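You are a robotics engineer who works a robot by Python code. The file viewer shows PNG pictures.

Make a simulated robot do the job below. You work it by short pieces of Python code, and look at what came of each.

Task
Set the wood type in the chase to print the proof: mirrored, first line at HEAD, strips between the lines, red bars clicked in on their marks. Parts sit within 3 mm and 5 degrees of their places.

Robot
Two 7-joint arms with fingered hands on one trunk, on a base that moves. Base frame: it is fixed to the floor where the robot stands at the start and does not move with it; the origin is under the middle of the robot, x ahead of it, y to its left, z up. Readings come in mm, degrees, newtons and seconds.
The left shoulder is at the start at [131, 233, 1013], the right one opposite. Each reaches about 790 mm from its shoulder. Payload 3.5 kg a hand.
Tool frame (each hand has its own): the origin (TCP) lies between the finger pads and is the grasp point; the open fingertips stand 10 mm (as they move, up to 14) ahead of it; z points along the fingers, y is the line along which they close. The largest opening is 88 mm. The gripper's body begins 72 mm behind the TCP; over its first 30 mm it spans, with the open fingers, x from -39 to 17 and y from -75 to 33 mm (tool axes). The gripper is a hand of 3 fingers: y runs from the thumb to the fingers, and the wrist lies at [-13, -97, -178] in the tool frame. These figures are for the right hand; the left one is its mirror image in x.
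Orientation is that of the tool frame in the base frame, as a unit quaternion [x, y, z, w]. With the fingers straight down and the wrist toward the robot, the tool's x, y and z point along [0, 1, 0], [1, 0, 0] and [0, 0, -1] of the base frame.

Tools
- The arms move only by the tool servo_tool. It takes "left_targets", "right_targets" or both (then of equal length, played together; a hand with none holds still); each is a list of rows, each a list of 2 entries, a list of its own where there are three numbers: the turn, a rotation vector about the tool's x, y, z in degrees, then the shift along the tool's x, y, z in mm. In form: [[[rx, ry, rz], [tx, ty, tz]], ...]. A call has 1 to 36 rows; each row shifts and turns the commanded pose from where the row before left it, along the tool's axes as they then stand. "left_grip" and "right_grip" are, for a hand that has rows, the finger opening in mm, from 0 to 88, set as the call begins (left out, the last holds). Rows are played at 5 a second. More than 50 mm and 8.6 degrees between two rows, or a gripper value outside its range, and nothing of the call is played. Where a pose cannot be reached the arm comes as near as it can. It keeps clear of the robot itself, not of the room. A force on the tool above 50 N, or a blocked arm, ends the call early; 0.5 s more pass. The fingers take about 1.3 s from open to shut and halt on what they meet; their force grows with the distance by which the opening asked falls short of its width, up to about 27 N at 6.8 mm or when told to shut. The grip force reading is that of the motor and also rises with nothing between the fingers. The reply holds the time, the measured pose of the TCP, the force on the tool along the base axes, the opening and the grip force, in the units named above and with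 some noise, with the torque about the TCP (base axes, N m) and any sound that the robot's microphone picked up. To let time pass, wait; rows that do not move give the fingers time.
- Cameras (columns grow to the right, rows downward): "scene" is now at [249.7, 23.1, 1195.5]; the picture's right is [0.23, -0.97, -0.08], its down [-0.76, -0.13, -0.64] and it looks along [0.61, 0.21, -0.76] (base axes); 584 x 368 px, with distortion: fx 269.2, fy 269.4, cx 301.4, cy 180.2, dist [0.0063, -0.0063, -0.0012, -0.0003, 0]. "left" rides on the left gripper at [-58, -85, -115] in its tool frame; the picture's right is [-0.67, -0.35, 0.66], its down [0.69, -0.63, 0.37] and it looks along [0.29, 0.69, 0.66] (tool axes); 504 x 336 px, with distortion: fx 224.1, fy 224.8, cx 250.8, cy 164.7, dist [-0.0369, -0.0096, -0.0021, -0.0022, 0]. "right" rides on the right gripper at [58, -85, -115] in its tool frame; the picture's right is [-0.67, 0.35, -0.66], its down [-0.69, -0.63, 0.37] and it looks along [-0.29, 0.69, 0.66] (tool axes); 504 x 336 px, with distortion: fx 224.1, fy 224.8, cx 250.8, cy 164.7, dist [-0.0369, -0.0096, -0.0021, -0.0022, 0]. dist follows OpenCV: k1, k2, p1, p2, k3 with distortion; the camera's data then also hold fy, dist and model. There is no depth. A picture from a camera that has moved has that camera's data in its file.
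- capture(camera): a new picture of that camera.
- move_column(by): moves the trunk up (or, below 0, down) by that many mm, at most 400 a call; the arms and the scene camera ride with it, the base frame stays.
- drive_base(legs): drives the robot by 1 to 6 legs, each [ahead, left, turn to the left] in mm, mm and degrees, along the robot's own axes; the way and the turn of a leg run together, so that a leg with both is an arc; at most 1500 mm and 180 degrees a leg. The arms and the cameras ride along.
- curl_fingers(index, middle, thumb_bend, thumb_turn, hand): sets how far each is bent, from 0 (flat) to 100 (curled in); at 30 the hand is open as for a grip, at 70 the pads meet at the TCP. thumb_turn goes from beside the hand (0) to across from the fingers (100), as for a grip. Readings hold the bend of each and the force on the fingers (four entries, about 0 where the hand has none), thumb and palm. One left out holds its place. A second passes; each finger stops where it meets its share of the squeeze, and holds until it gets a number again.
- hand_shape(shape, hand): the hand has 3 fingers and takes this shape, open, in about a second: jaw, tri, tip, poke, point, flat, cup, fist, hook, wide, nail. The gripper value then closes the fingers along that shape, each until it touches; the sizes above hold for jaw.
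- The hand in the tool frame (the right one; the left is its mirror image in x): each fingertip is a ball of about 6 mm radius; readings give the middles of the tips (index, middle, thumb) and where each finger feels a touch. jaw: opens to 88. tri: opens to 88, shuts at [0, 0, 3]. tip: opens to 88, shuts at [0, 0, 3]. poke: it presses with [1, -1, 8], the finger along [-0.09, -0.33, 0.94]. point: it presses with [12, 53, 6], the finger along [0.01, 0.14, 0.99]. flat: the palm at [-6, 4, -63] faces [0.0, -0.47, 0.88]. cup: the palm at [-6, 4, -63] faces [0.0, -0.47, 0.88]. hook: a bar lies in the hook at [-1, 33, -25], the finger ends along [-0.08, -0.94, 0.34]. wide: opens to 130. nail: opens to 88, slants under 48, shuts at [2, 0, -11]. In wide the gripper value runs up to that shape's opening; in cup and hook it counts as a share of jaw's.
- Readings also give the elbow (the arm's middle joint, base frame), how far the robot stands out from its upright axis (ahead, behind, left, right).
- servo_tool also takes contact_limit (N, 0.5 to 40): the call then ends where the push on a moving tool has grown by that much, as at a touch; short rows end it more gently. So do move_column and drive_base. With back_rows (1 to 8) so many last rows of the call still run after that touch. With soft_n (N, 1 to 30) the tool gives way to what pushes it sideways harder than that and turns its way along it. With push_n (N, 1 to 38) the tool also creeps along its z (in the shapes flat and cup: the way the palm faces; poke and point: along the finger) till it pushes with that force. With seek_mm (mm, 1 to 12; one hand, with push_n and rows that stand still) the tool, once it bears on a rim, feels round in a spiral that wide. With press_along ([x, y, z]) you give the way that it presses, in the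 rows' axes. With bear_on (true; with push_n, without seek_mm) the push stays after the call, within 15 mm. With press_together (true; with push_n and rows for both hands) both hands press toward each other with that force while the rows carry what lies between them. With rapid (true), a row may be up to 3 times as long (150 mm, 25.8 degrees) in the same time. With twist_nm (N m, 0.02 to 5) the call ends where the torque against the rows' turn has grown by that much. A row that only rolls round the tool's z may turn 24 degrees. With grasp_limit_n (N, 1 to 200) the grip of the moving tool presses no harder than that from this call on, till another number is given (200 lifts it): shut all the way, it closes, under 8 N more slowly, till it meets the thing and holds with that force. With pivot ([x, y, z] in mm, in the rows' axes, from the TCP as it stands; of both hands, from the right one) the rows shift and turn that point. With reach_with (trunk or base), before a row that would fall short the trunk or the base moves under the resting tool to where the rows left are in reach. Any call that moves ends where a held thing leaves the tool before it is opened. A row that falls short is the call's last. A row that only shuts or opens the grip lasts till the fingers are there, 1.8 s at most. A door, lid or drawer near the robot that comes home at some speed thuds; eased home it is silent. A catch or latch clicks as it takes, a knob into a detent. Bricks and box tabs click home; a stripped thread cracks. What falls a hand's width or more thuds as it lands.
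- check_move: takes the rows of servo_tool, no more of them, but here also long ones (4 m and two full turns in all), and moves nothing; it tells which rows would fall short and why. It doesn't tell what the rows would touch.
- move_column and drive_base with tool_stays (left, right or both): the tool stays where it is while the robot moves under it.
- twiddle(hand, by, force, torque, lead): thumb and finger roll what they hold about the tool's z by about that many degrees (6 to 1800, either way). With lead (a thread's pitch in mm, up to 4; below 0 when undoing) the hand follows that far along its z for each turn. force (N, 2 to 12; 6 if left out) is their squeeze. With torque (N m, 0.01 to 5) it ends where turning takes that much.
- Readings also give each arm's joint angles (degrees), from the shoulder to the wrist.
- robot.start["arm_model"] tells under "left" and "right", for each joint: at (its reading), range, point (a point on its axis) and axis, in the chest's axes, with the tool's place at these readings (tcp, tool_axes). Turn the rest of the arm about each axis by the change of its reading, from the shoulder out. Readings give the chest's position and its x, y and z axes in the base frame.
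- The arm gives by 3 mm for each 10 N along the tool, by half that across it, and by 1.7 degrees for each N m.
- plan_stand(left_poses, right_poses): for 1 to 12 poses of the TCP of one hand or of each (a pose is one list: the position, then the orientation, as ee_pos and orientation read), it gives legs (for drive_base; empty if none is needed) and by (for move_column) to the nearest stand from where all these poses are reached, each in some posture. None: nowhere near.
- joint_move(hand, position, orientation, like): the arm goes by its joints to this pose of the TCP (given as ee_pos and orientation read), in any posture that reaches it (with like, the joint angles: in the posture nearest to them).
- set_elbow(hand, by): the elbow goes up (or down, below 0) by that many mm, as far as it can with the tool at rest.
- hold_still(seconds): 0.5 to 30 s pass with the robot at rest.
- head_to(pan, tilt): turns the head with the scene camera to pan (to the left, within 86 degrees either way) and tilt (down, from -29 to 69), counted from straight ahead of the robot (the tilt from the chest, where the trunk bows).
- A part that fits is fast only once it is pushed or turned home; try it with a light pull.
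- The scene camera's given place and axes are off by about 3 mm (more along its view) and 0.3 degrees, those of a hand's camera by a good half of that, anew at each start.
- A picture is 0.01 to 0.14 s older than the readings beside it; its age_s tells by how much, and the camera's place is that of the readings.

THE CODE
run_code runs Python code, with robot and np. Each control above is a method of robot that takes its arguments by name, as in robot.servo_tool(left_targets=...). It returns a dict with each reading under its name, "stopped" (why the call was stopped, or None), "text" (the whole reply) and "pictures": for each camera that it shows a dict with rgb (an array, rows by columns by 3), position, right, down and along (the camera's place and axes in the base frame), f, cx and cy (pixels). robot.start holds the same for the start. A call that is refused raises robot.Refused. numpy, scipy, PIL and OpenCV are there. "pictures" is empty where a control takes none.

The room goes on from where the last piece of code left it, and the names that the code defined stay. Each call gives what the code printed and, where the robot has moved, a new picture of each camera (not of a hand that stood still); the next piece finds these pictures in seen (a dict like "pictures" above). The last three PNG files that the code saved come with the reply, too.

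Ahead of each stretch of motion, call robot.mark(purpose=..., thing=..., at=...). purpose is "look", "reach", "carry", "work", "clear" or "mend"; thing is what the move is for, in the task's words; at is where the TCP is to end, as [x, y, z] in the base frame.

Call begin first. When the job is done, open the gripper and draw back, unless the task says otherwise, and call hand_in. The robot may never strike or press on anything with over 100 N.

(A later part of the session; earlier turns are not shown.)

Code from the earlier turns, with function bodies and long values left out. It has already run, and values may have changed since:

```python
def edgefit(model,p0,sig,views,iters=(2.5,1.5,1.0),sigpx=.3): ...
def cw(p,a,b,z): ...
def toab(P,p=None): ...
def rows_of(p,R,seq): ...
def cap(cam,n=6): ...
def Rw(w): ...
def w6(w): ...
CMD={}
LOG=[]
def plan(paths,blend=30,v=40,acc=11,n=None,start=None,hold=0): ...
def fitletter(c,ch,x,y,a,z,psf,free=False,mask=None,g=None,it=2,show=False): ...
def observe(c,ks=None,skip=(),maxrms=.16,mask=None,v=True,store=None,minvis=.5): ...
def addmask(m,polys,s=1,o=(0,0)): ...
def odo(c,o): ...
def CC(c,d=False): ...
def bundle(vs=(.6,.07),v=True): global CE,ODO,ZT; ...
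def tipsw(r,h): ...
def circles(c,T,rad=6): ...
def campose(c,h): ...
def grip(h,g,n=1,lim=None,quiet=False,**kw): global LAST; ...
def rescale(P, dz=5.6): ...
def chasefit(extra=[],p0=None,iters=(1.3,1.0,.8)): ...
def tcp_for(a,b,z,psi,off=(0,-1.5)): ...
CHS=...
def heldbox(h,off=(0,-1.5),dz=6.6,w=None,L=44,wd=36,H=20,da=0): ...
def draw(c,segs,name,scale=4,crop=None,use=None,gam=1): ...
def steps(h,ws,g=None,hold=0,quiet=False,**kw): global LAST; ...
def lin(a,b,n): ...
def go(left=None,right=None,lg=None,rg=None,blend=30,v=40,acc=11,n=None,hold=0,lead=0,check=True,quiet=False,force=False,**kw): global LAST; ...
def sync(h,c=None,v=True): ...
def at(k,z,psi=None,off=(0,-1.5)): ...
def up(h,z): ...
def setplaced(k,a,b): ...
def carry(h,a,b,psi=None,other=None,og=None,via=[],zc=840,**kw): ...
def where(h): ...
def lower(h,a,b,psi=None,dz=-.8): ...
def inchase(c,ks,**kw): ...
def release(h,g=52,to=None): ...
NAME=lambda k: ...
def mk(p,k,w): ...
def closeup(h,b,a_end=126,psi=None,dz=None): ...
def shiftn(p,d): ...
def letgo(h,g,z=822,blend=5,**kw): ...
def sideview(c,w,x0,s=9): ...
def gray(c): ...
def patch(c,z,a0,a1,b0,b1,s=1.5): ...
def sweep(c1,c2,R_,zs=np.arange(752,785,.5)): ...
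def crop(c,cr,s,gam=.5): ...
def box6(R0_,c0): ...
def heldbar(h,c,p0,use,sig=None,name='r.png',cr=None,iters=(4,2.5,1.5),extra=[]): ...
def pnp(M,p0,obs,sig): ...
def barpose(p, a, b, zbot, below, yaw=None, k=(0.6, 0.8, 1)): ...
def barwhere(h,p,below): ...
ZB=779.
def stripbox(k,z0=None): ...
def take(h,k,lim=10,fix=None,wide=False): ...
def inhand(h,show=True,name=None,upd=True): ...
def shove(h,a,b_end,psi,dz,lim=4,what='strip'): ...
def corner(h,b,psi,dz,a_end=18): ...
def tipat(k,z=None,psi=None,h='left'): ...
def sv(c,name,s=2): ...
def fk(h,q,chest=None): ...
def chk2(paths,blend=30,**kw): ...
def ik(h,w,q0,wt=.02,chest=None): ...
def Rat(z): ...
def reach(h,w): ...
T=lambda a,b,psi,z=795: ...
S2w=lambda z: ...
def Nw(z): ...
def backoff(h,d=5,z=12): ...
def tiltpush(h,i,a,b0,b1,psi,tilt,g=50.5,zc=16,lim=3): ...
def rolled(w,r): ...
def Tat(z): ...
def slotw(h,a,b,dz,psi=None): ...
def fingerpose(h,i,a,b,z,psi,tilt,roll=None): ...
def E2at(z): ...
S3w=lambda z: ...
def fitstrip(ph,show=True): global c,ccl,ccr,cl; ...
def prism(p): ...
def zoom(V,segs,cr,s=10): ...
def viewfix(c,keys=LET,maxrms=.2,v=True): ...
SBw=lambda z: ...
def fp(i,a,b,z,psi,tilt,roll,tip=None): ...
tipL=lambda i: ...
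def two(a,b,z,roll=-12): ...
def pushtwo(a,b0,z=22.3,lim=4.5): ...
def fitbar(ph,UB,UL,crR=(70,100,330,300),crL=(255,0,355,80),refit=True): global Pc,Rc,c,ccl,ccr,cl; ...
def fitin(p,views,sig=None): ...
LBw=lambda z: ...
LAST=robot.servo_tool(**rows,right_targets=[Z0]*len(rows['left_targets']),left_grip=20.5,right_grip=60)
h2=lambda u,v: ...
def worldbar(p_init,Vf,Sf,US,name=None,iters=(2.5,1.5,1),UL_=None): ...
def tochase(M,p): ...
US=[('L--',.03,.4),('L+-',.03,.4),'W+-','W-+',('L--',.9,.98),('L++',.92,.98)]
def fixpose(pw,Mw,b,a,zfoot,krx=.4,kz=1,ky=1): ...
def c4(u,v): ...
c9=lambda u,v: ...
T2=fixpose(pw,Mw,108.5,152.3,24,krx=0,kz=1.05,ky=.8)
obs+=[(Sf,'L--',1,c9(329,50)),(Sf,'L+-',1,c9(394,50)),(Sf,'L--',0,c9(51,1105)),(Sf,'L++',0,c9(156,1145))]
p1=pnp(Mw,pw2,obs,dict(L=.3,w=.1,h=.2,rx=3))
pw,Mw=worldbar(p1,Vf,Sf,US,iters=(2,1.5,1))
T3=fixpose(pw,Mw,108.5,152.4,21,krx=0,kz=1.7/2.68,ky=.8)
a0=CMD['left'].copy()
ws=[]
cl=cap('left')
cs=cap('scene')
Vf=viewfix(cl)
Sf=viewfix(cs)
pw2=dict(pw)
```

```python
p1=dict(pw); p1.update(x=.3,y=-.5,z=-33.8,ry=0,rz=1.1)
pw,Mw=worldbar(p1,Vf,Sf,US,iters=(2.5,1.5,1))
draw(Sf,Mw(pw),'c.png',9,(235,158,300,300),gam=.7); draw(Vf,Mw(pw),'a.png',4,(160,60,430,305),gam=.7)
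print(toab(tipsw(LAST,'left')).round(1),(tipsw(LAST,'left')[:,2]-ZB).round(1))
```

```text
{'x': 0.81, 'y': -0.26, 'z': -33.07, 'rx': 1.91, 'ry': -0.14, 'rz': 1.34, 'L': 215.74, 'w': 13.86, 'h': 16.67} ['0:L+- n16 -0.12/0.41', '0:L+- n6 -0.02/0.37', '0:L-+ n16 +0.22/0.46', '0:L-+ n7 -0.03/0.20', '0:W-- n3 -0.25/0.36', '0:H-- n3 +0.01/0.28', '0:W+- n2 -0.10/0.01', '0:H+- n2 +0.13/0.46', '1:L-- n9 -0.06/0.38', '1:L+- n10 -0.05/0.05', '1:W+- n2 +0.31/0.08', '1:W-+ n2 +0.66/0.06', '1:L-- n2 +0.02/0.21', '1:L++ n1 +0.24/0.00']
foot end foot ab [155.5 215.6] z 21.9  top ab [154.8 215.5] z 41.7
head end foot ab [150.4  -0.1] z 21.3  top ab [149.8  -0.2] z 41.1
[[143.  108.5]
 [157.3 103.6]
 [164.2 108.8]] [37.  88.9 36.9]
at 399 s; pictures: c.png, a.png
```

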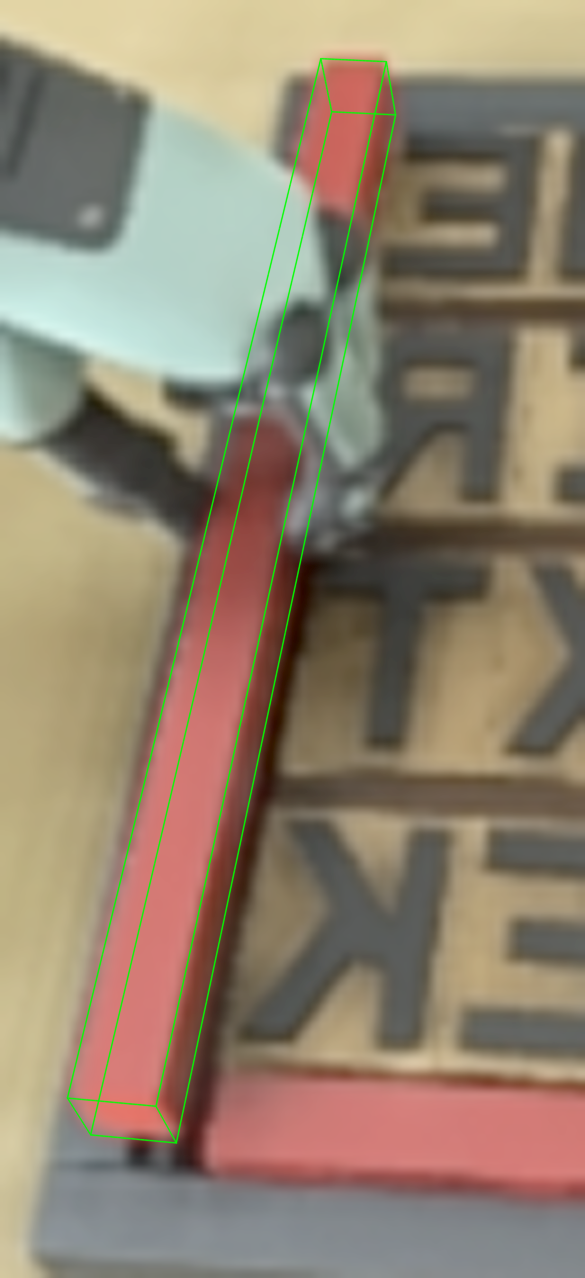

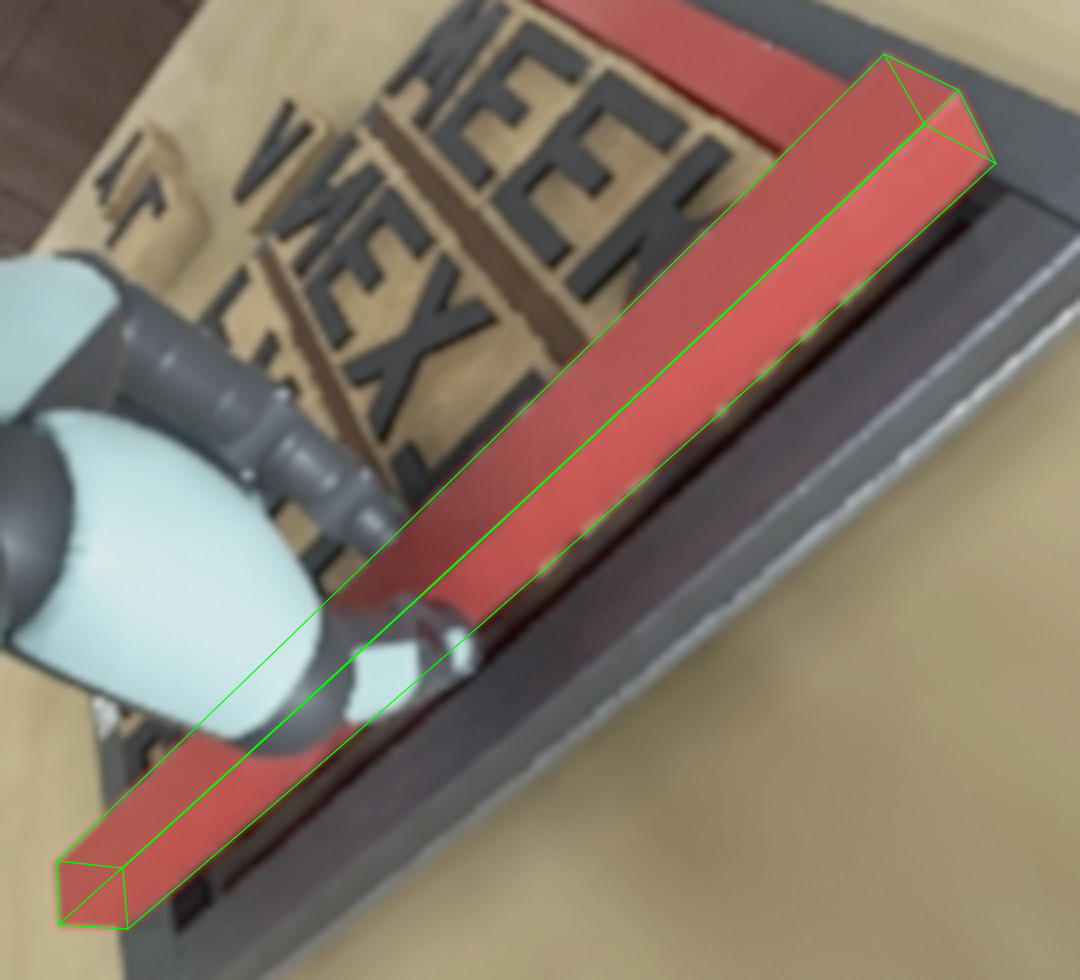

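```python
T4=fixpose(pw,Mw,108.4,152.3,15.6,krx=0,kz=.9,ky=.8); print(T4.round(2),(T4-CMD['left']).round(2))
a0=CMD['left'].copy(); ws=[]
for f,g in((.15,.2),(.35,.45),(.6,.65),(.85,.85),(1,1)):
    w=a0+(T4-a0)*f; w[2]=a0[2]+(T4[2]-a0[2])*g; ws.append(w)
mk('carry','LB',T4)
steps('left',ws,hold=1,contact_limit=4)
sync('left')
cl=cap('left'); cs=cap('scene'); Vf=viewfix(cl); Sf=viewfix(cs)
p1=dict(pw); p1.update(x=0,y=0,z=-(15.6+19.8-8.1),ry=0,rz=0.1,rx=2)
draw(Sf,Mw(p1),'c.png',9,(235,158,300,300),gam=.7); draw(Vf,Mw(p1),'a.png',4,(160,60,430,305),gam=.7)
print(toab(tipsw(LAST,'left')).round(1),(tipsw(LAST,'left')[:,2]-ZB).round(1))
```

```text
[525.41 320.81 812.06 -79.74  -3.     2.89] [-0.69 -0.36 -6.    1.2  -0.    0.13]
t 400.8 stopped: None
  left [526.1 320.1 812.2] psi -80.08 tilt [-2.92  3.09] F [-0.5, -0.1, -0.7] gap 11.4 gf 12.0 ff [10.1, 0.1, 0.0, 0.1, 10.2, 0.1] tips [[-1.1, 10.0, 3.3], [6.6, -1.5, -49.0], [-1.2, -11.1, 2.3]] q [104.5, 90.5, -91.2, 127.1, 124.8, -41.2, -24.7]
  >> left_touch: [[-0.9, 7.6, 3.0], -, [-0.7, -7.5, 1.3]]
sync left [525.83 320.3  812.12 -80.    -3.02   3.12] cam-ee [-0.53  0.4  -0.15] meas-cmd [ 0.43 -0.51  0.07 -0.26 -0.02  0.22]
left ['N2', 'E4', 'X', 'T', 'W', 'E3', 'E2'] [-0.4   0.26  0.22 -0.02  0.03  0.04] rms 0.49
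scene ['Z', 'I1', 'N1', 'E1', 'F', 'A', 'I2', 'N2', 'E4', 'X', 'T', 'W', 'E3', 'E2', 'K'] [-0.18  0.13  0.05  0.02  0.04  0.05] rms 0.63
[[142.1 108.6]
 [156.3 104. ]
 [163.2 109.2]] [30.4 82.3 30.3]
at 401 s; pictures: scene, left, c.png, a.png
```

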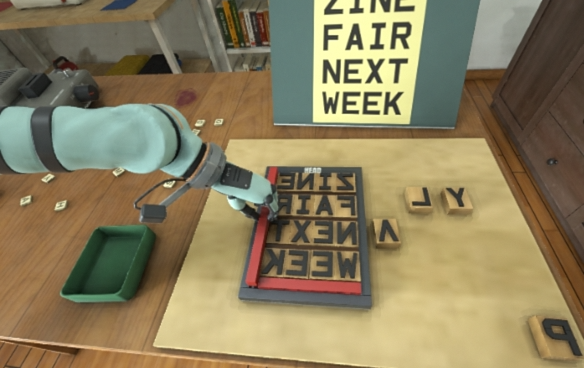

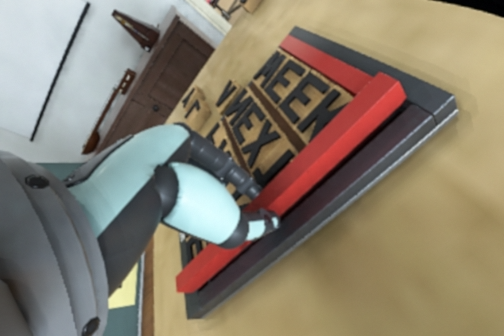

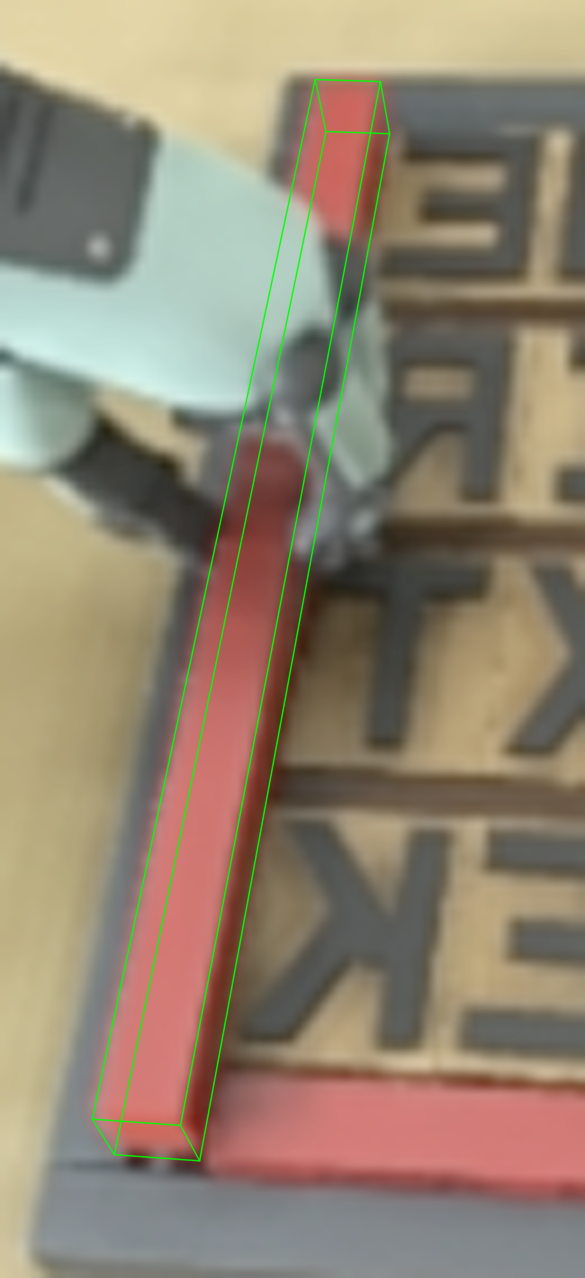

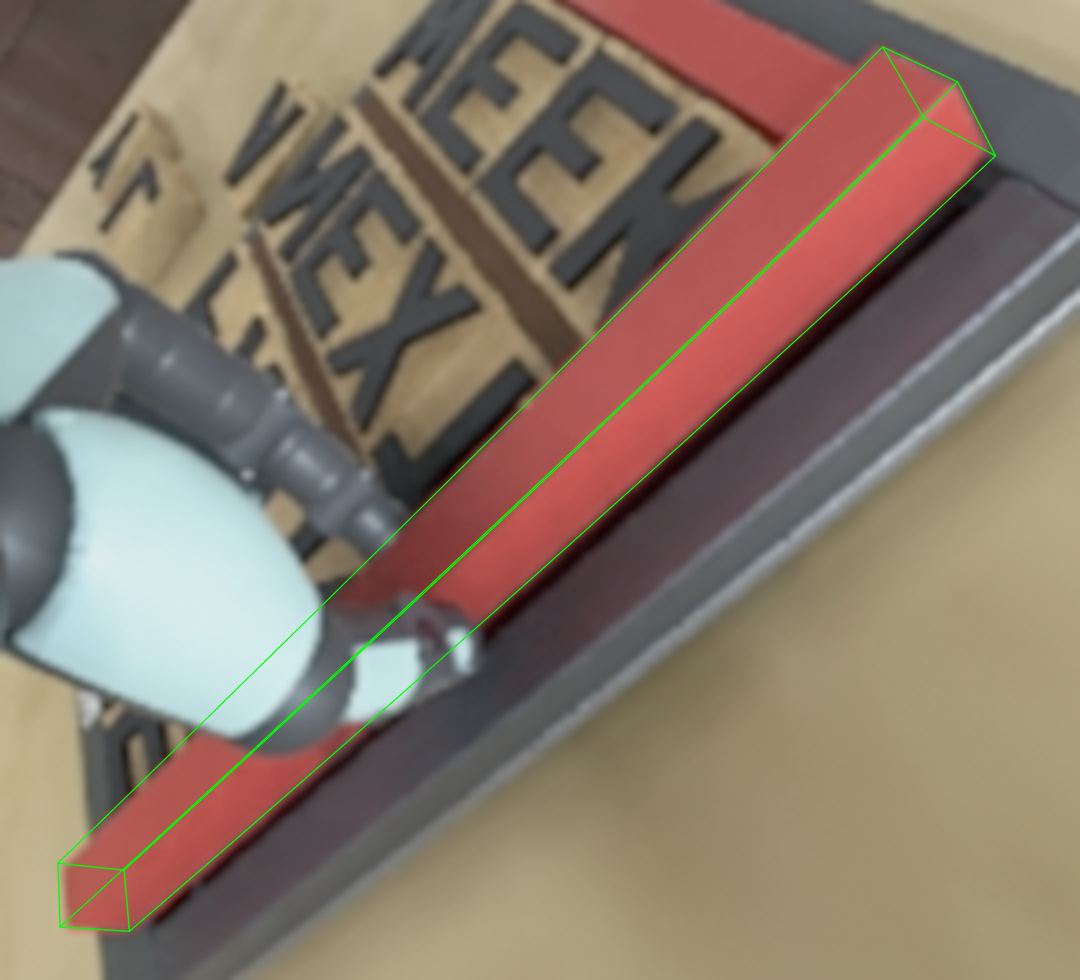

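```python
pw,Mw=worldbar(p1,Vf,Sf,US,iters=(1.5,1))
assert abs(pw['rz'])<.6 and abs(pw['y'])<1 and abs(pw['x'])<1.2
robot.mark(purpose='clear',thing=NAME('LB'),at=[round(float(v),1) for v in CMD['left'][:3]])
grip('left',21)
print(LAST.get('heard'))
cl=cap('left'); cs=cap('scene'); Vf=viewfix(cl); Sf=viewfix(cs)
p1=dict(pw); p1.update(x=0,y=0,z=-(0.3+19.8-8.1),ry=0,rz=0,rx=0)
draw(Sf,Mw(p1),'c.png',9,(235,158,300,300),gam=.7); draw(Vf,Mw(p1),'a.png',4,(160,60,430,305),gam=.7)
```

```text
{'x': 0.32, 'y': 0.05, 'z': -26.93, 'rx': 1.05, 'ry': -0.64, 'rz': -0.02, 'L': 215.64, 'w': 13.91, 'h': 16.73} ['0:L+- n15 +0.03/0.33', '0:L+- n6 +0.09/0.24', '0:L-+ n16 +0.00/0.11', '0:L-+ n7 +0.05/0.22', '0:W-- n3 -0.00/0.33', '0:H-- n3 +0.12/0.27', '0:W+- n2 +0.07/0.01', '0:H+- n2 +0.32/0.16', '1:L-- n10 +0.07/0.09', '1:L+- n10 -0.09/0.08', '1:W-+ n2 +0.29/0.15', '1:L-- n2 +0.18/0.15', '1:L++ n2 +0.05/0.15']
foot end foot ab [152.4 216.1] z 16.7  top ab [152.1 215.9] z 36.5
head end foot ab [152.5   0.5] z 14.3  top ab [152.1   0.3] z 34.1
t 402.2 stopped: None
  left [527.  320.2 812.6] psi -80.09 tilt [-2.92  3.2 ] F [0.4, 0.5, 0.0] gap 21.5 gf 0.0 ff [0.1, 0.0, 0.0, 0.1, 0.0, 0.0] tips [[-0.9, 14.8, 2.8], [6.7, -2.7, -45.7], [-1.1, -16.6, 1.8]] q [104.4, 90.5, -91.2, 127.0, 124.9, -41.2, -24.9]
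  >> left_mean force: [0.07, 0.01, -0.01]
  >> right_mean force: [-0.23, 0.03, -0.34]
None
left ['N2', 'E4', 'X', 'T', 'W', 'E3', 'E2', 'K'] [-0.43  0.46 -0.4   0.01  0.02  0.03] rms 0.51
scene ['Z', 'I1', 'N1', 'E1', 'F', 'A', 'I2', 'N2', 'E4', 'X', 'T', 'W', 'E3', 'E2', 'K'] [-0.48 -0.09 -0.38 -0.01  0.07  0.1 ] rms 0.76
at 402 s; pictures: scene, left, c.png, a.png
```

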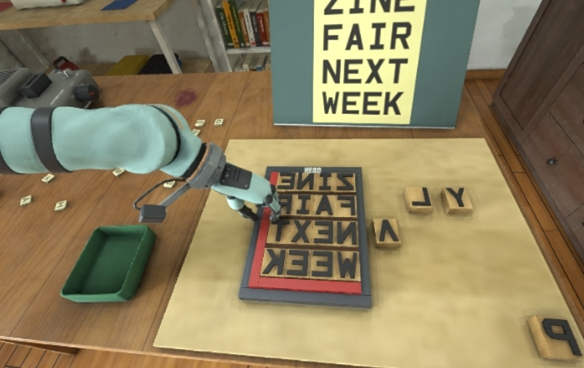

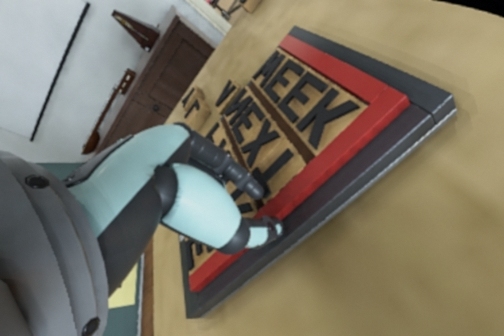

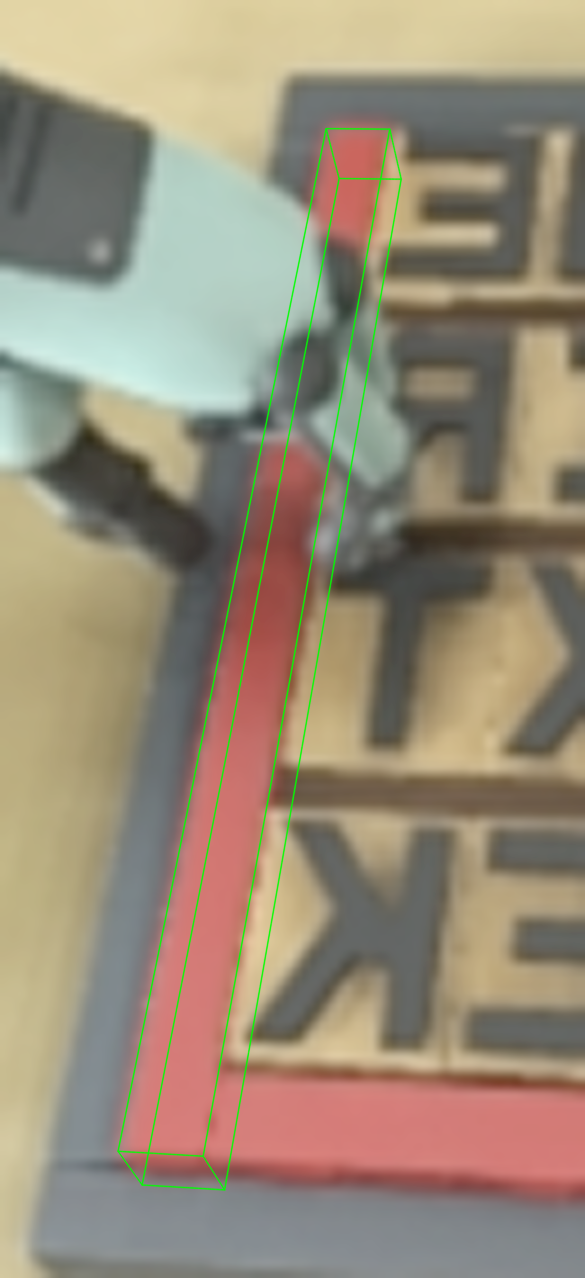

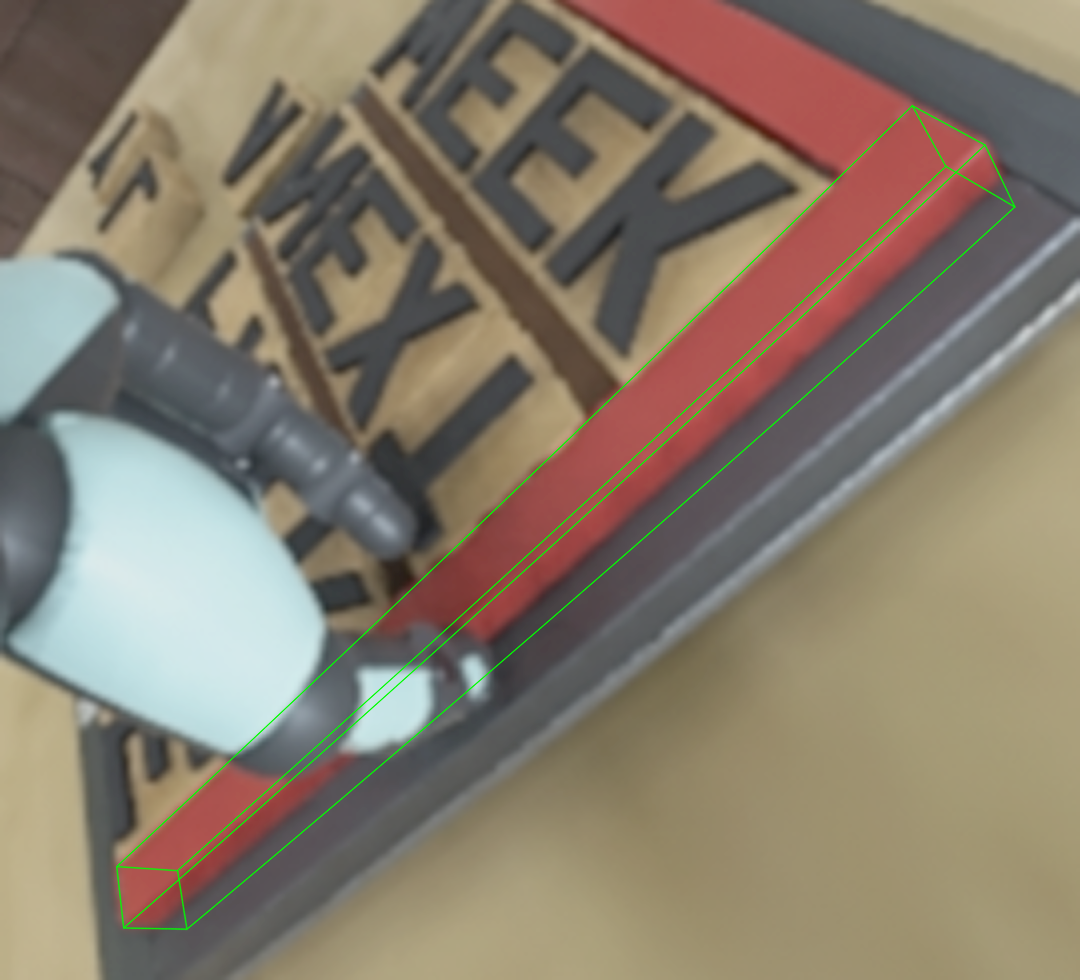

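```python
for i,(c_,r) in enumerate(LOG):
    if r['time']>368 and r['time']<386:
        print(i,r['time'],r['stopped'],'heard',r.get('heard'))
        print('   R',r['right_ee_pos'],toab(r['right_ee_pos']).round(1),'cmd',c_['right'].round(1),'F',r['right_ft_force'],'gap',r['right_finger_gap'],'ff',r['right_finger forces'],'tips',r['right_fingertips'],'touch',r.get('right_touch'))
print([ (r['time'],r.get('heard')) for c_,r in LOG if r.get('heard')])
print([l for c_,r in LOG for l in r['text'].split('\n') if 'heard' in l])
```

```text
161 371.1 None heard pop
   R [533.8, -236.5, 870.9] [-399.4  182.1] cmd [ 535. -235.  875.  -55.    0.    0.] F [0.0, 0.8, -0.2] gap 0.3 ff [0.1, 0.0, 0.0, 0.0, 0.0, 0.0] tips [[2.7, 1.7, 3.2], [-6.5, -2.1, -49.7], [-4.2, -1.6, 2.2]] touch None
[(364.7, 'snap'), (371.1, 'pop')]
['heard: snap', 'heard: pop']
at 402 s; pictures: none, as the robot has not moved
```

```python
for i in range(154,163):
    c_,r=LOG[i]
    print(i,r['time'],r['stopped'],'heard',r.get('heard'))
    print('   R',r['right_ee_pos'],toab(r['right_ee_pos']).round(1),'cmd',c_['right'].round(1),'F',r['right_ft_force'],r.get('right_mean force'),'gap',r['right_finger_gap'],'ff',r['right_finger forces'],'tips',r['right_fingertips'],'touch',r.get('right_touch'))
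    print('   tipsw',toab(tipsw(r,'right')).round(1).tolist(),(tipsw(r,'right')[:,2]-ZB).round(1), 'L',r['left_ee_pos'])
print(LOG[161][1]['text'])
```

```text
154 355.3 None heard None
   R [516.1, 52.0, 790.6] [-111.5  157.2] cmd [516.3  52.1 790.7 -73.3  -0.2  -0.1] F [-0.3, -0.2, 0.4] [-0.04, -0.03, 0.08] gap 8.8 ff [11.7, 0.0, 0.0, 0.0, 11.5, 0.0] tips [[1.2, 8.7, 4.5], [-6.9, -3.5, -45.3], [0.9, -11.9, 2.0]] touch [[2.0, 6.4, 2.9], None, [1.4, -7.4, 2.9]]
   tipsw [[-119.9, 154.7], [-108.8, 164.5], [-99.6, 158.0]] [ 7.1 56.9  9.6] L [526.9, 454.2, 852.7]
155 358.9 None heard None
   R [437.3, 225.8, 827.9] [ 72.  209.6] cmd [438.7 227.5 827.4   7.    0.    0. ] F [-0.3, 0.5, -1.3] None gap 9.2 ff [11.6, 0.0, 0.1, 0.1, 11.5, 0.1] tips [[3.6, 8.9, 4.0], [-7.1, -1.7, -49.5], [0.9, -11.9, 2.0]] touch [[2.4, 6.3, 2.7], None, [1.8, -7.8, 2.4]]
   tipsw [[75.4, 200.6], [64.7, 211.3], [73.2, 221.5]] [44.9 98.4 46.9] L [527.0, 454.2, 852.7]
156 360.2 None heard None
   R [438.2, 226.4, 812.1] [ 72.5 208.6] cmd [438.7 226.  812.2   5.8  -3.8  -2.1] F [-0.8, 0.1, -1.0] None gap 9.2 ff [11.7, 0.0, 0.1, 0.1, 12.1, 0.0] tips [[0.6, 8.9, 3.1], [-7.1, -1.7, -49.5], [1.2, -13.0, 2.5]] touch [[0.8, 5.9, 3.2], None, [1.9, -8.0, 1.9]]
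   tipsw [[72.6, 199.5], [67.3, 214.1], [74.1, 221.3]] [30.6 82.6 29.6] L [526.8, 454.2, 852.8]
157 361.0 None heard None
   R [437.7, 226.3, 811.9] [ 72.4 209.1] cmd [438.6 226.6 811.6   8.8  -4.1  -3.9] F [-0.5, -0.7, -1.4] None gap 9.2 ff [11.7, 0.0, 0.0, 0.0, 11.8, 0.0] tips [[0.6, 8.9, 3.1], [-7.1, -1.7, -49.5], [1.2, -13.0, 2.5]] touch [[1.4, 5.5, 2.7], None, [2.7, -7.8, 2.3]]
   tipsw [[72.9, 200.0], [68.8, 214.3], [73.4, 221.9]] [30.4 82.5 29.4] L [526.9, 454.2, 852.7]
158 361.9 None heard None
   R [439.3, 225.9, 812.1] [ 71.8 207.6] cmd [438.2 226.6 811.1  11.7  -4.   -3.9] F [-0.6, -0.4, 0.2] None gap 9.0 ff [10.9, 0.0, 0.0, 0.0, 11.1, 0.1] tips [[0.6, 8.9, 3.1], [-7.1, -1.7, -49.5], [1.2, -13.0, 2.5]] touch [[1.1, 5.4, 2.6], None, [2.3, -7.1, 2.8]]
   tipsw [[72.7, 198.5], [68.0, 212.4], [72.2, 220.4]] [30.6 82.8 29.7] L [526.9, 454.3, 852.7]
159 363.4 None heard None
   R [439.5, 225.5, 811.6] [ 71.4 207.5] cmd [438.8 225.8 812.   11.4  -3.8  -4. ] F [-0.5, 0.6, -0.5] [-0.1, -0.16, -0.31] gap 19.6 ff [0.0, 0.1, 0.1, 0.0, 0.1, 0.0] tips [[0.4, 16.9, 4.1], [-8.5, -3.1, -41.2], [1.2, -17.6, 3.2]] touch None
   tipsw [[72.4, 190.4], [65.5, 213.0], [71.4, 224.8]] [29.6 74.  28.2] L [526.9, 454.2, 852.7]
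160 364.7 None heard snap
   R [437.8, 227.6, 809.6] [ 73.7 208.8] cmd [437.  226.2 808.8   8.5   0.    0. ] F [-1.3, 0.7, 3.6] None gap 0.3 ff [5.9, 0.0, 0.0, 0.0, 8.5, 0.0] tips [[2.9, 5.2, 4.3], [-8.3, -3.6, -42.6], [-0.9, -4.3, 2.4]] touch [[2.7, 4.8, 7.8], None, [1.9, -6.1, 7.9]]
   tipsw [[76.6, 203.6], [65.5, 212.6], [72.8, 213.1]] [26.3 73.2 28.2] L [526.5, 453.9, 852.9]
161 371.1 None heard pop
   R [533.8, -236.5, 870.9] [-399.4  182.1] cmd [ 535. -235.  875.  -55.    0.    0.] F [0.0, 0.8, -0.2] None gap 0.3 ff [0.1, 0.0, 0.0, 0.0, 0.0, 0.0] tips [[2.7, 1.7, 3.2], [-6.5, -2.1, -49.7], [-4.2, -1.6, 2.2]] touch None
   tipsw [[-399.8, 178.9], [-400.1, 188.7], [-399.9, 186.6]] [ 88.7 141.6  89.7] L [678.3, 28.9, 819.9]
162 388.0 None heard None
   R [533.9, -236.6, 870.7] [-399.6  182. ] cmd [ 533.7 -236.3  871.   -55.2   -0.1   -0.5] F [-0.1, -0.6, 0.6] None gap 63.5 ff [0.0, 0.0, 0.0, 0.1, 0.0, 0.0] tips [[-0.6, 36.2, 4.0], [-7.2, -3.0, -39.5], [-0.3, -37.5, 2.7]] touch None
   tipsw [[-432.3, 166.5], [-399.8, 189.7], [-366.1, 198.9]] [ 87.9 131.2  88.8] L [681.3, 29.6, 792.3]
time: 371.1
left_ee_pos: [678.3, 28.9, 819.9]
left_orientation: [0.657, 0.754, -0.002, 0.0]
left_ft_force: [-0.2, 0.3, 0.9]
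left_torque: [0.01, -0.01, 0.03]
left_finger_gap: 22.7
left_grasp_force: 0.0
left_shape: tip
left_bend: [58.0, 93.0, 60.0, 100.0]
left_finger forces: [0.0, 0.1, 0.0, 0.0, 0.0, 0.0]
left_fingertips: [[0.0, 18.0, 2.3], [6.6, -3.9, -39.3], [0.1, -19.1, 3.5]]
left_joint angles: [127.6, 13.9, -101.2, 67.8, 100.9, -82.0, 118.7]
left_elbow: [470.3, 286.2, 1083.3]
right_ee_pos: [533.8, -236.5, 870.9]
right_orientation: [0.954, 0.299, -0.002, 0.003]
right_ft_force: [0.0, 0.8, -0.2]
right_torque: [0.0, -0.01, 0.02]
right_finger_gap: 0.3
right_grasp_force: 11.7
right_shape: tip
right_bend: [70.0, 100.0, 70.0, 100.0]
right_finger forces: [0.1, 0.0, 0.0, 0.0, 0.0, 0.0]
right_fingertips: [[2.7, 1.7, 3.2], [-6.5, -2.1, -49.7], [-4.2, -1.6, 2.2]]
right_joint angles: [145.6, 103.2, -126.7, 133.2, -147.6, 106.9, -103.3]
right_elbow: [263.9, -356.9, 1116.5]
left joints allow a turn about the tool's z of: [110.0, -10.0]
right joints allow a turn about the tool's z of: [280.0, -60.0]
trunk travel left (down, up): [-96.0, 359.0]
robot x, y, heading: [63.9, 151.0, -0.2]
stands out: [657.0, 256.0, 304.0, 584.0]
chest position: [135.8, 149.2, 1003.2]
chest axes: [[0.9423, -0.0014, -0.3349], [0.0021, 1.0, 0.0017], [0.3349, -0.0023, 0.9423]]
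head pan, tilt: [14.3, 31.5]
heard: pop
at 402 s; pictures: none, as the robot has not moved
```

```python
def barsfit(views,v=True):
    def m(p):
        s={}
        def pt(a,b,z): return cw(CHS,a,b,ZB+z)
        # long bar
        ah,af=p['la']-p['ls'],p['la']+p['ls']; b0,b1=p['lb']-107.8,p['lb']+107.8; z0,z1=p['lz']-p['lt'],p['lz']+p['lt']
        s['Li']=pt(ah-6.9,b0,z0),pt(af-6.9,b1,z1); s['Lo']=pt(ah+6.9,b0,z0),pt(af+6.9,b1,z1)
        s['Lh']=s['Li'][0],s['Lo'][0]; s['Lf']=s['Li'][1],s['Lo'][1]
        a0,a1=p['sa']-72.3,p['sa']+72.3; br,bl=p['sb']-p['ss'],p['sb']+p['ss']; z0,z1=p['sz']-p['st'],p['sz']+p['st']
        s['Si']=pt(a0,br-6.9,z0),pt(a1,bl-6.9,z1); s['So']=pt(a0,br+6.9,z0),pt(a1,bl+6.9,z1); s['Sr']=s['Si'][0],s['So'][0]
        return s
    p0=dict(la=152.3,ls=0,lb=108.4,lz=20,lt=0,sa=72.7,sb=208.7,ss=0,sz=20,st=0)
    p,rep=edgefit(m,p0,dict(la=1,ls=.5,lb=1,lz=2,lt=.5,sa=.5,sb=1,ss=.5,sz=2,st=.5),views,iters=(1.5,1,1),sigpx=.3)
    if v: print({k:round(float(x),2) for k,x in p.items()},rep)
    return p,m
UBL=[('Li',.55,.92),('Li',.02,.12),'Lh','Lf','Si','So','Sr']; UBS=[('Li',.55,.92),('Li',.02,.12),('Lo',.55,.97),('Lo',.02,.1),'Lh','Si','So']
pb0,mb=barsfit([(Vf,UBL),(Sf,UBS)])
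draw(Vf,mb(pb0),'a.png',7,(265,20,470,190),gam=.7); draw(Vf,{},'b.png',7,(265,20,470,190),gam=.7)
cl0,cs0=cl,cs; Vf0,Sf0=Vf,Sf
```

```text
{'la': 152.24, 'ls': 0.0, 'lb': 109.05, 'lz': 20.47, 'lt': -0.39, 'sa': 72.52, 'sb': 207.78, 'ss': 0.1, 'sz': 20.43, 'st': 0.25} ['0:Li n15 -0.02/0.44', '0:Li n3 -0.41/0.09', '0:Lh n2 -0.28/0.10', '0:Lf n3 +0.12/0.05', '0:Si n16 -0.02/0.12', '0:Sr n2 +0.09/0.10', '1:Li n9 +0.69/0.39', '1:Li n2 +0.35/0.05', '1:Lo n11 -0.11/0.07', '1:Lo n2 +0.10/0.10', '1:Lh n2 -0.19/0.00', '1:Si n16 +0.04/0.11']
at 402 s; pictures: a.png, b.png
```

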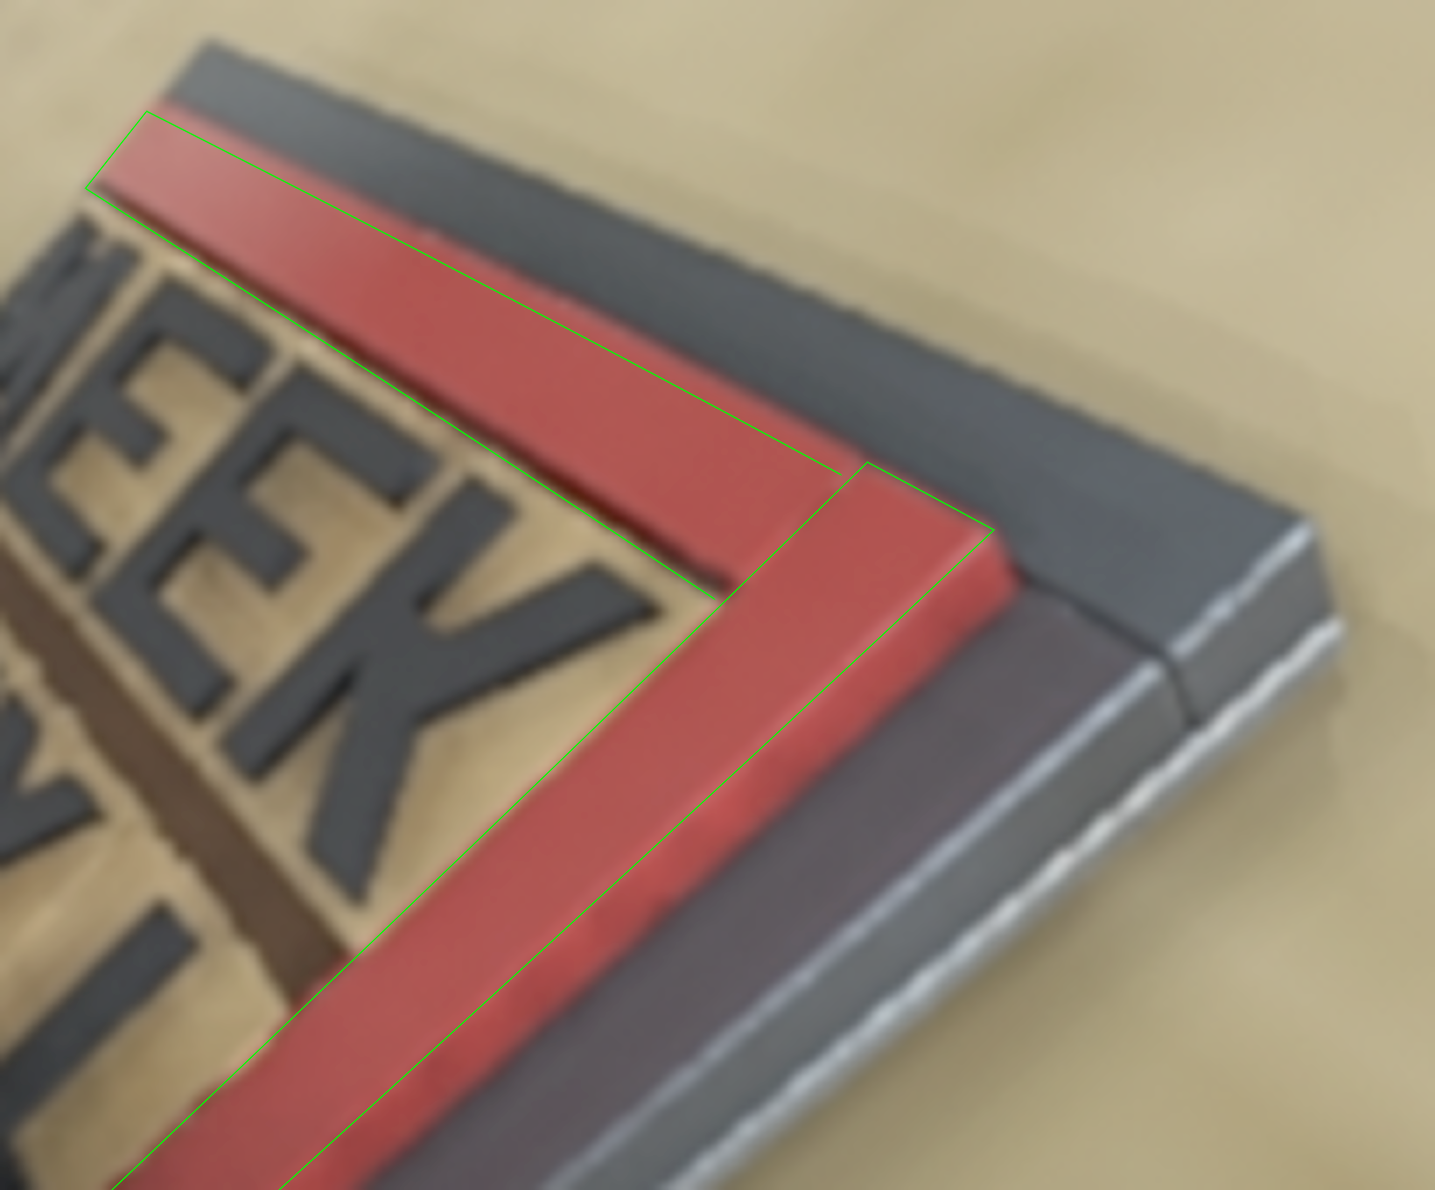

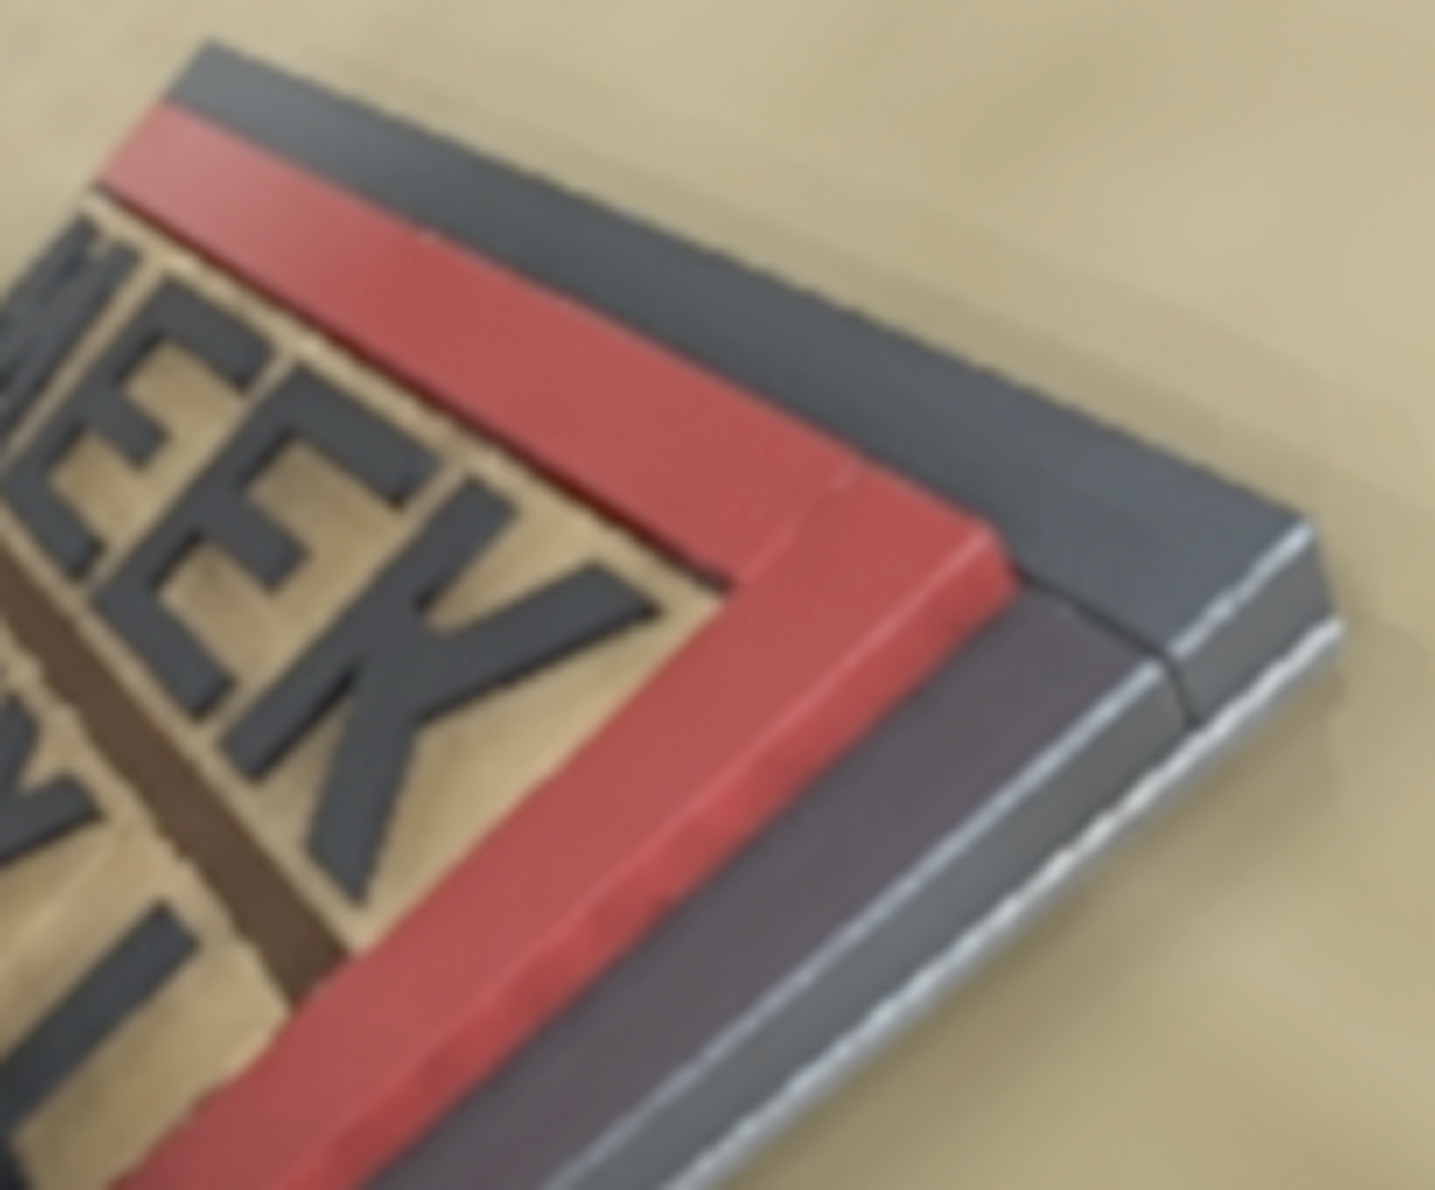

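```python
m=sync('left',cl); tip=np.array(LAST['left_fingertips'][0]); print(tip)
F_=lambda a,b,z,o=m[3:]: fp(0,a,b,z,o[0],o[1],o[2],tip=tuple(tip))
t0=m[:3]+Rw(m)@tip; a0_,b0_=toab(t0); z0_=t0[2]-ZB; print(a0_,b0_,z0_)
ws=[F_(a0_+(152.2-a0_)*f,b0_+(108.5-b0_)*f,z) for f,z in((.25,z0_+.3),(.55,z0_+.3),(.85,z0_-.3),(1,29),(1,27.5),(1,26.5),(1,25.7),(1,24.9),(1,24.1),(1,23.3),(1,22.5),(1,21.7))]
mk('work','LB',ws[-4])
steps('left',ws,contact_limit=4)
print(LAST.get('heard'),LAST['stopped']); print(toab(tipsw(LAST,'left')).round(1),(tipsw(LAST,'left')[:,2]-ZB).round(1))
m=sync('left')
```

```text
sync left [526.31 320.45 811.93 -80.05  -3.     3.23] cam-ee [-1.39  0.5  -1.35] meas-cmd [ 0.47  0.15 -0.2  -0.05  0.02  0.12]
[-0.9 14.8  2.8]
137.6163456320299 108.0093891380174 30.858053252034665
t 404.4 stopped: stopped in row 8 (left hand): the force on the tool changed by as much as was asked; the commanded pose now lies on the row's line, as far along as the tool got
  left [521.  333.5 808.9] psi -80.21 tilt [-3.14  3.07] F [-1.5, 0.5, 3.5] gap 19.8 gf 0.0 ff [2.9, 0.0, 0.0, 0.1, 0.1, 0.0] tips [[-0.2, 14.8, 3.7], [7.9, -2.7, -40.2], [0.6, -17.0, 2.2]] q [102.6, 93.0, -90.4, 127.3, 127.3, -41.7, -28.7]
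  >> left_touch: [[-2.3, 17.3, 10.8], -, -]
  >> heard: snap
snap stopped in row 8 (left hand): the force on the tool changed by as much as was asked; the commanded pose now lies on the row's line, as far along as the tool got
[[151.3 110.6]
 [171.3 105.3]
 [183.1 110.6]] [27.  70.3 26.8]
sync left [521.01 333.93 809.22 -80.08  -3.12   3.24] cam-ee [0.02 0.85 0.64] meas-cmd [-2.67 -0.88  6.45 -0.03 -0.11  0.01]
at 404 s; pictures: scene, left
```

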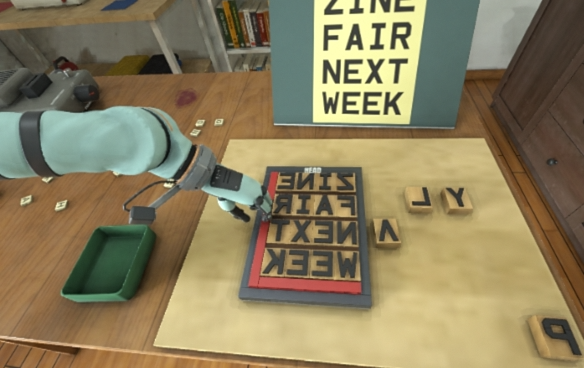

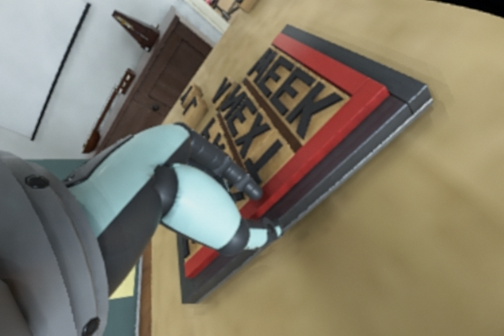

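```python
tip=np.array([-0.5,14.8,3.2])
HS=fp(0,72.7,208.7,33,-70,0,0,tip=tuple(tip)); print(HS.round(1))
w0=CMD['left'].copy()
upw=lambda d:w0+np.array([0,0,d,0,0,0])
pre=[upw(1.2),upw(3.5),upw(8)]
mid=(w0+HS)/2; 
q1=upw(20); q1[:3]+=(HS[:3]-w0[:3])*.15; q2=HS.copy(); q2[2]+=14; q2[:2]-=(HS[:2]-w0[:2])*.12
rows1=rows_of(w0[:3],Rw(w0),[(w[:3],Rw(w)) for w in pre])
rows2=plan({'left':[q1,q2,HS]},20,30,8,start={'left':pre[-1]})['left_targets']
print(len(rows2),robot.check_move(left_targets=rows1+rows2)['text'][:300])
```

```text
[433.5 240.7 815.2 -70.    0.    0. ]
8 left hand would fall short: row 10 (row 10: joint 4 at its end (1 is at the shoulder); short by 5.0 mm and 0.0 degrees; another posture of the arm reaches the last pose; with reach_with the robot looks for a place from which the rows are in reach)
left fingertips at the last pose, as now bent (base
at 404 s; pictures: scene
```

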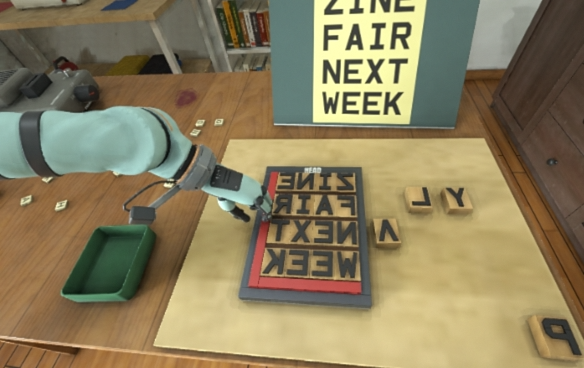

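```python
def mkrows(HS,press=8):
    q1=upw(18); q1[:3]+=(HS[:3]-w0[:3])*.15; q1[3:]+=(HS[3:]-w0[3:])*.15; q2=HS.copy(); q2[2]+=10; q2[:2]-=(HS[:2]-w0[:2])*.12; q2[3:]-=(HS[3:]-w0[3:])*.12
    rows2=plan({'left':[q1,q2,HS]},20,30,8,start={'left':pre[-1]})['left_targets']
    e=HS.copy(); e[2]-=press
    return rows1+rows2, rows_of(HS[:3],Rw(HS),[(e[:3],Rw(e))])
for psi,tl,rl in [(-80,3,3),(-85,3,3),(-90,3,3),(-80,6,3),(-80,3,-3),(-80,3,8),(-90,0,0),(-95,0,0),(-100,0,0),(-80,10,0),(-70,10,0)]:
    H_=fp(0,72.7,208.7,33,psi,tl,rl,tip=tuple(tip)); ra,rb=mkrows(H_)
    t=robot.check_move(left_targets=ra+rb)['text'].split('\n')[0][:150]
    th=H_[:3]+Rw(H_)@np.array([0.6,-17,2.2]); wr=H_[:3]+Rw(H_)@np.array([13,-97,-178])
    print(psi,tl,rl,'thumb',toab(th).round(0),round(th[2]-ZB,1),'wrist',wr.round(0),t)
```

```text
-80 3 3 thumb [104. 209.] 35.7 wrist [424. 328. 999.] every row is in reach
-85 3 3 thumb [104. 206.] 35.7 wrist [433. 329. 999.] every row is in reach
-90 3 3 thumb [104. 203.] 35.7 wrist [442. 329. 999.] every row is in reach
-80 6 3 thumb [104. 209.] 37.4 wrist [ 426.  318. 1004.] every row is in reach
-80 3 -3 thumb [104. 208.] 35.6 wrist [443. 331. 998.] every row is in reach
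-80 3 8 thumb [104. 209.] 35.8 wrist [408. 325. 999.] left hand would fall short: row 11 (row 11: joint 4, 6 at its end (1 is at the shoulder); short by 7.0 mm and 0.0 degrees; another posture of the arm 
-90 0 0 thumb [104. 203.] 34.0 wrist [452. 338. 993.] every row is in reach
-95 0 0 thumb [103. 200.] 34.0 wrist [461. 337. 993.] every row is in reach
-100 0 0 thumb [103. 198.] 34.0 wrist [471. 334. 993.] every row is in reach
-80 10 0 thumb [104. 208.] 39.5 wrist [ 438.  306. 1010.] every row is in reach
-70 10 0 thumb [103. 214.] 39.5 wrist [ 424.  305. 1010.] every row is in reach
at 404 s; pictures: scene
```

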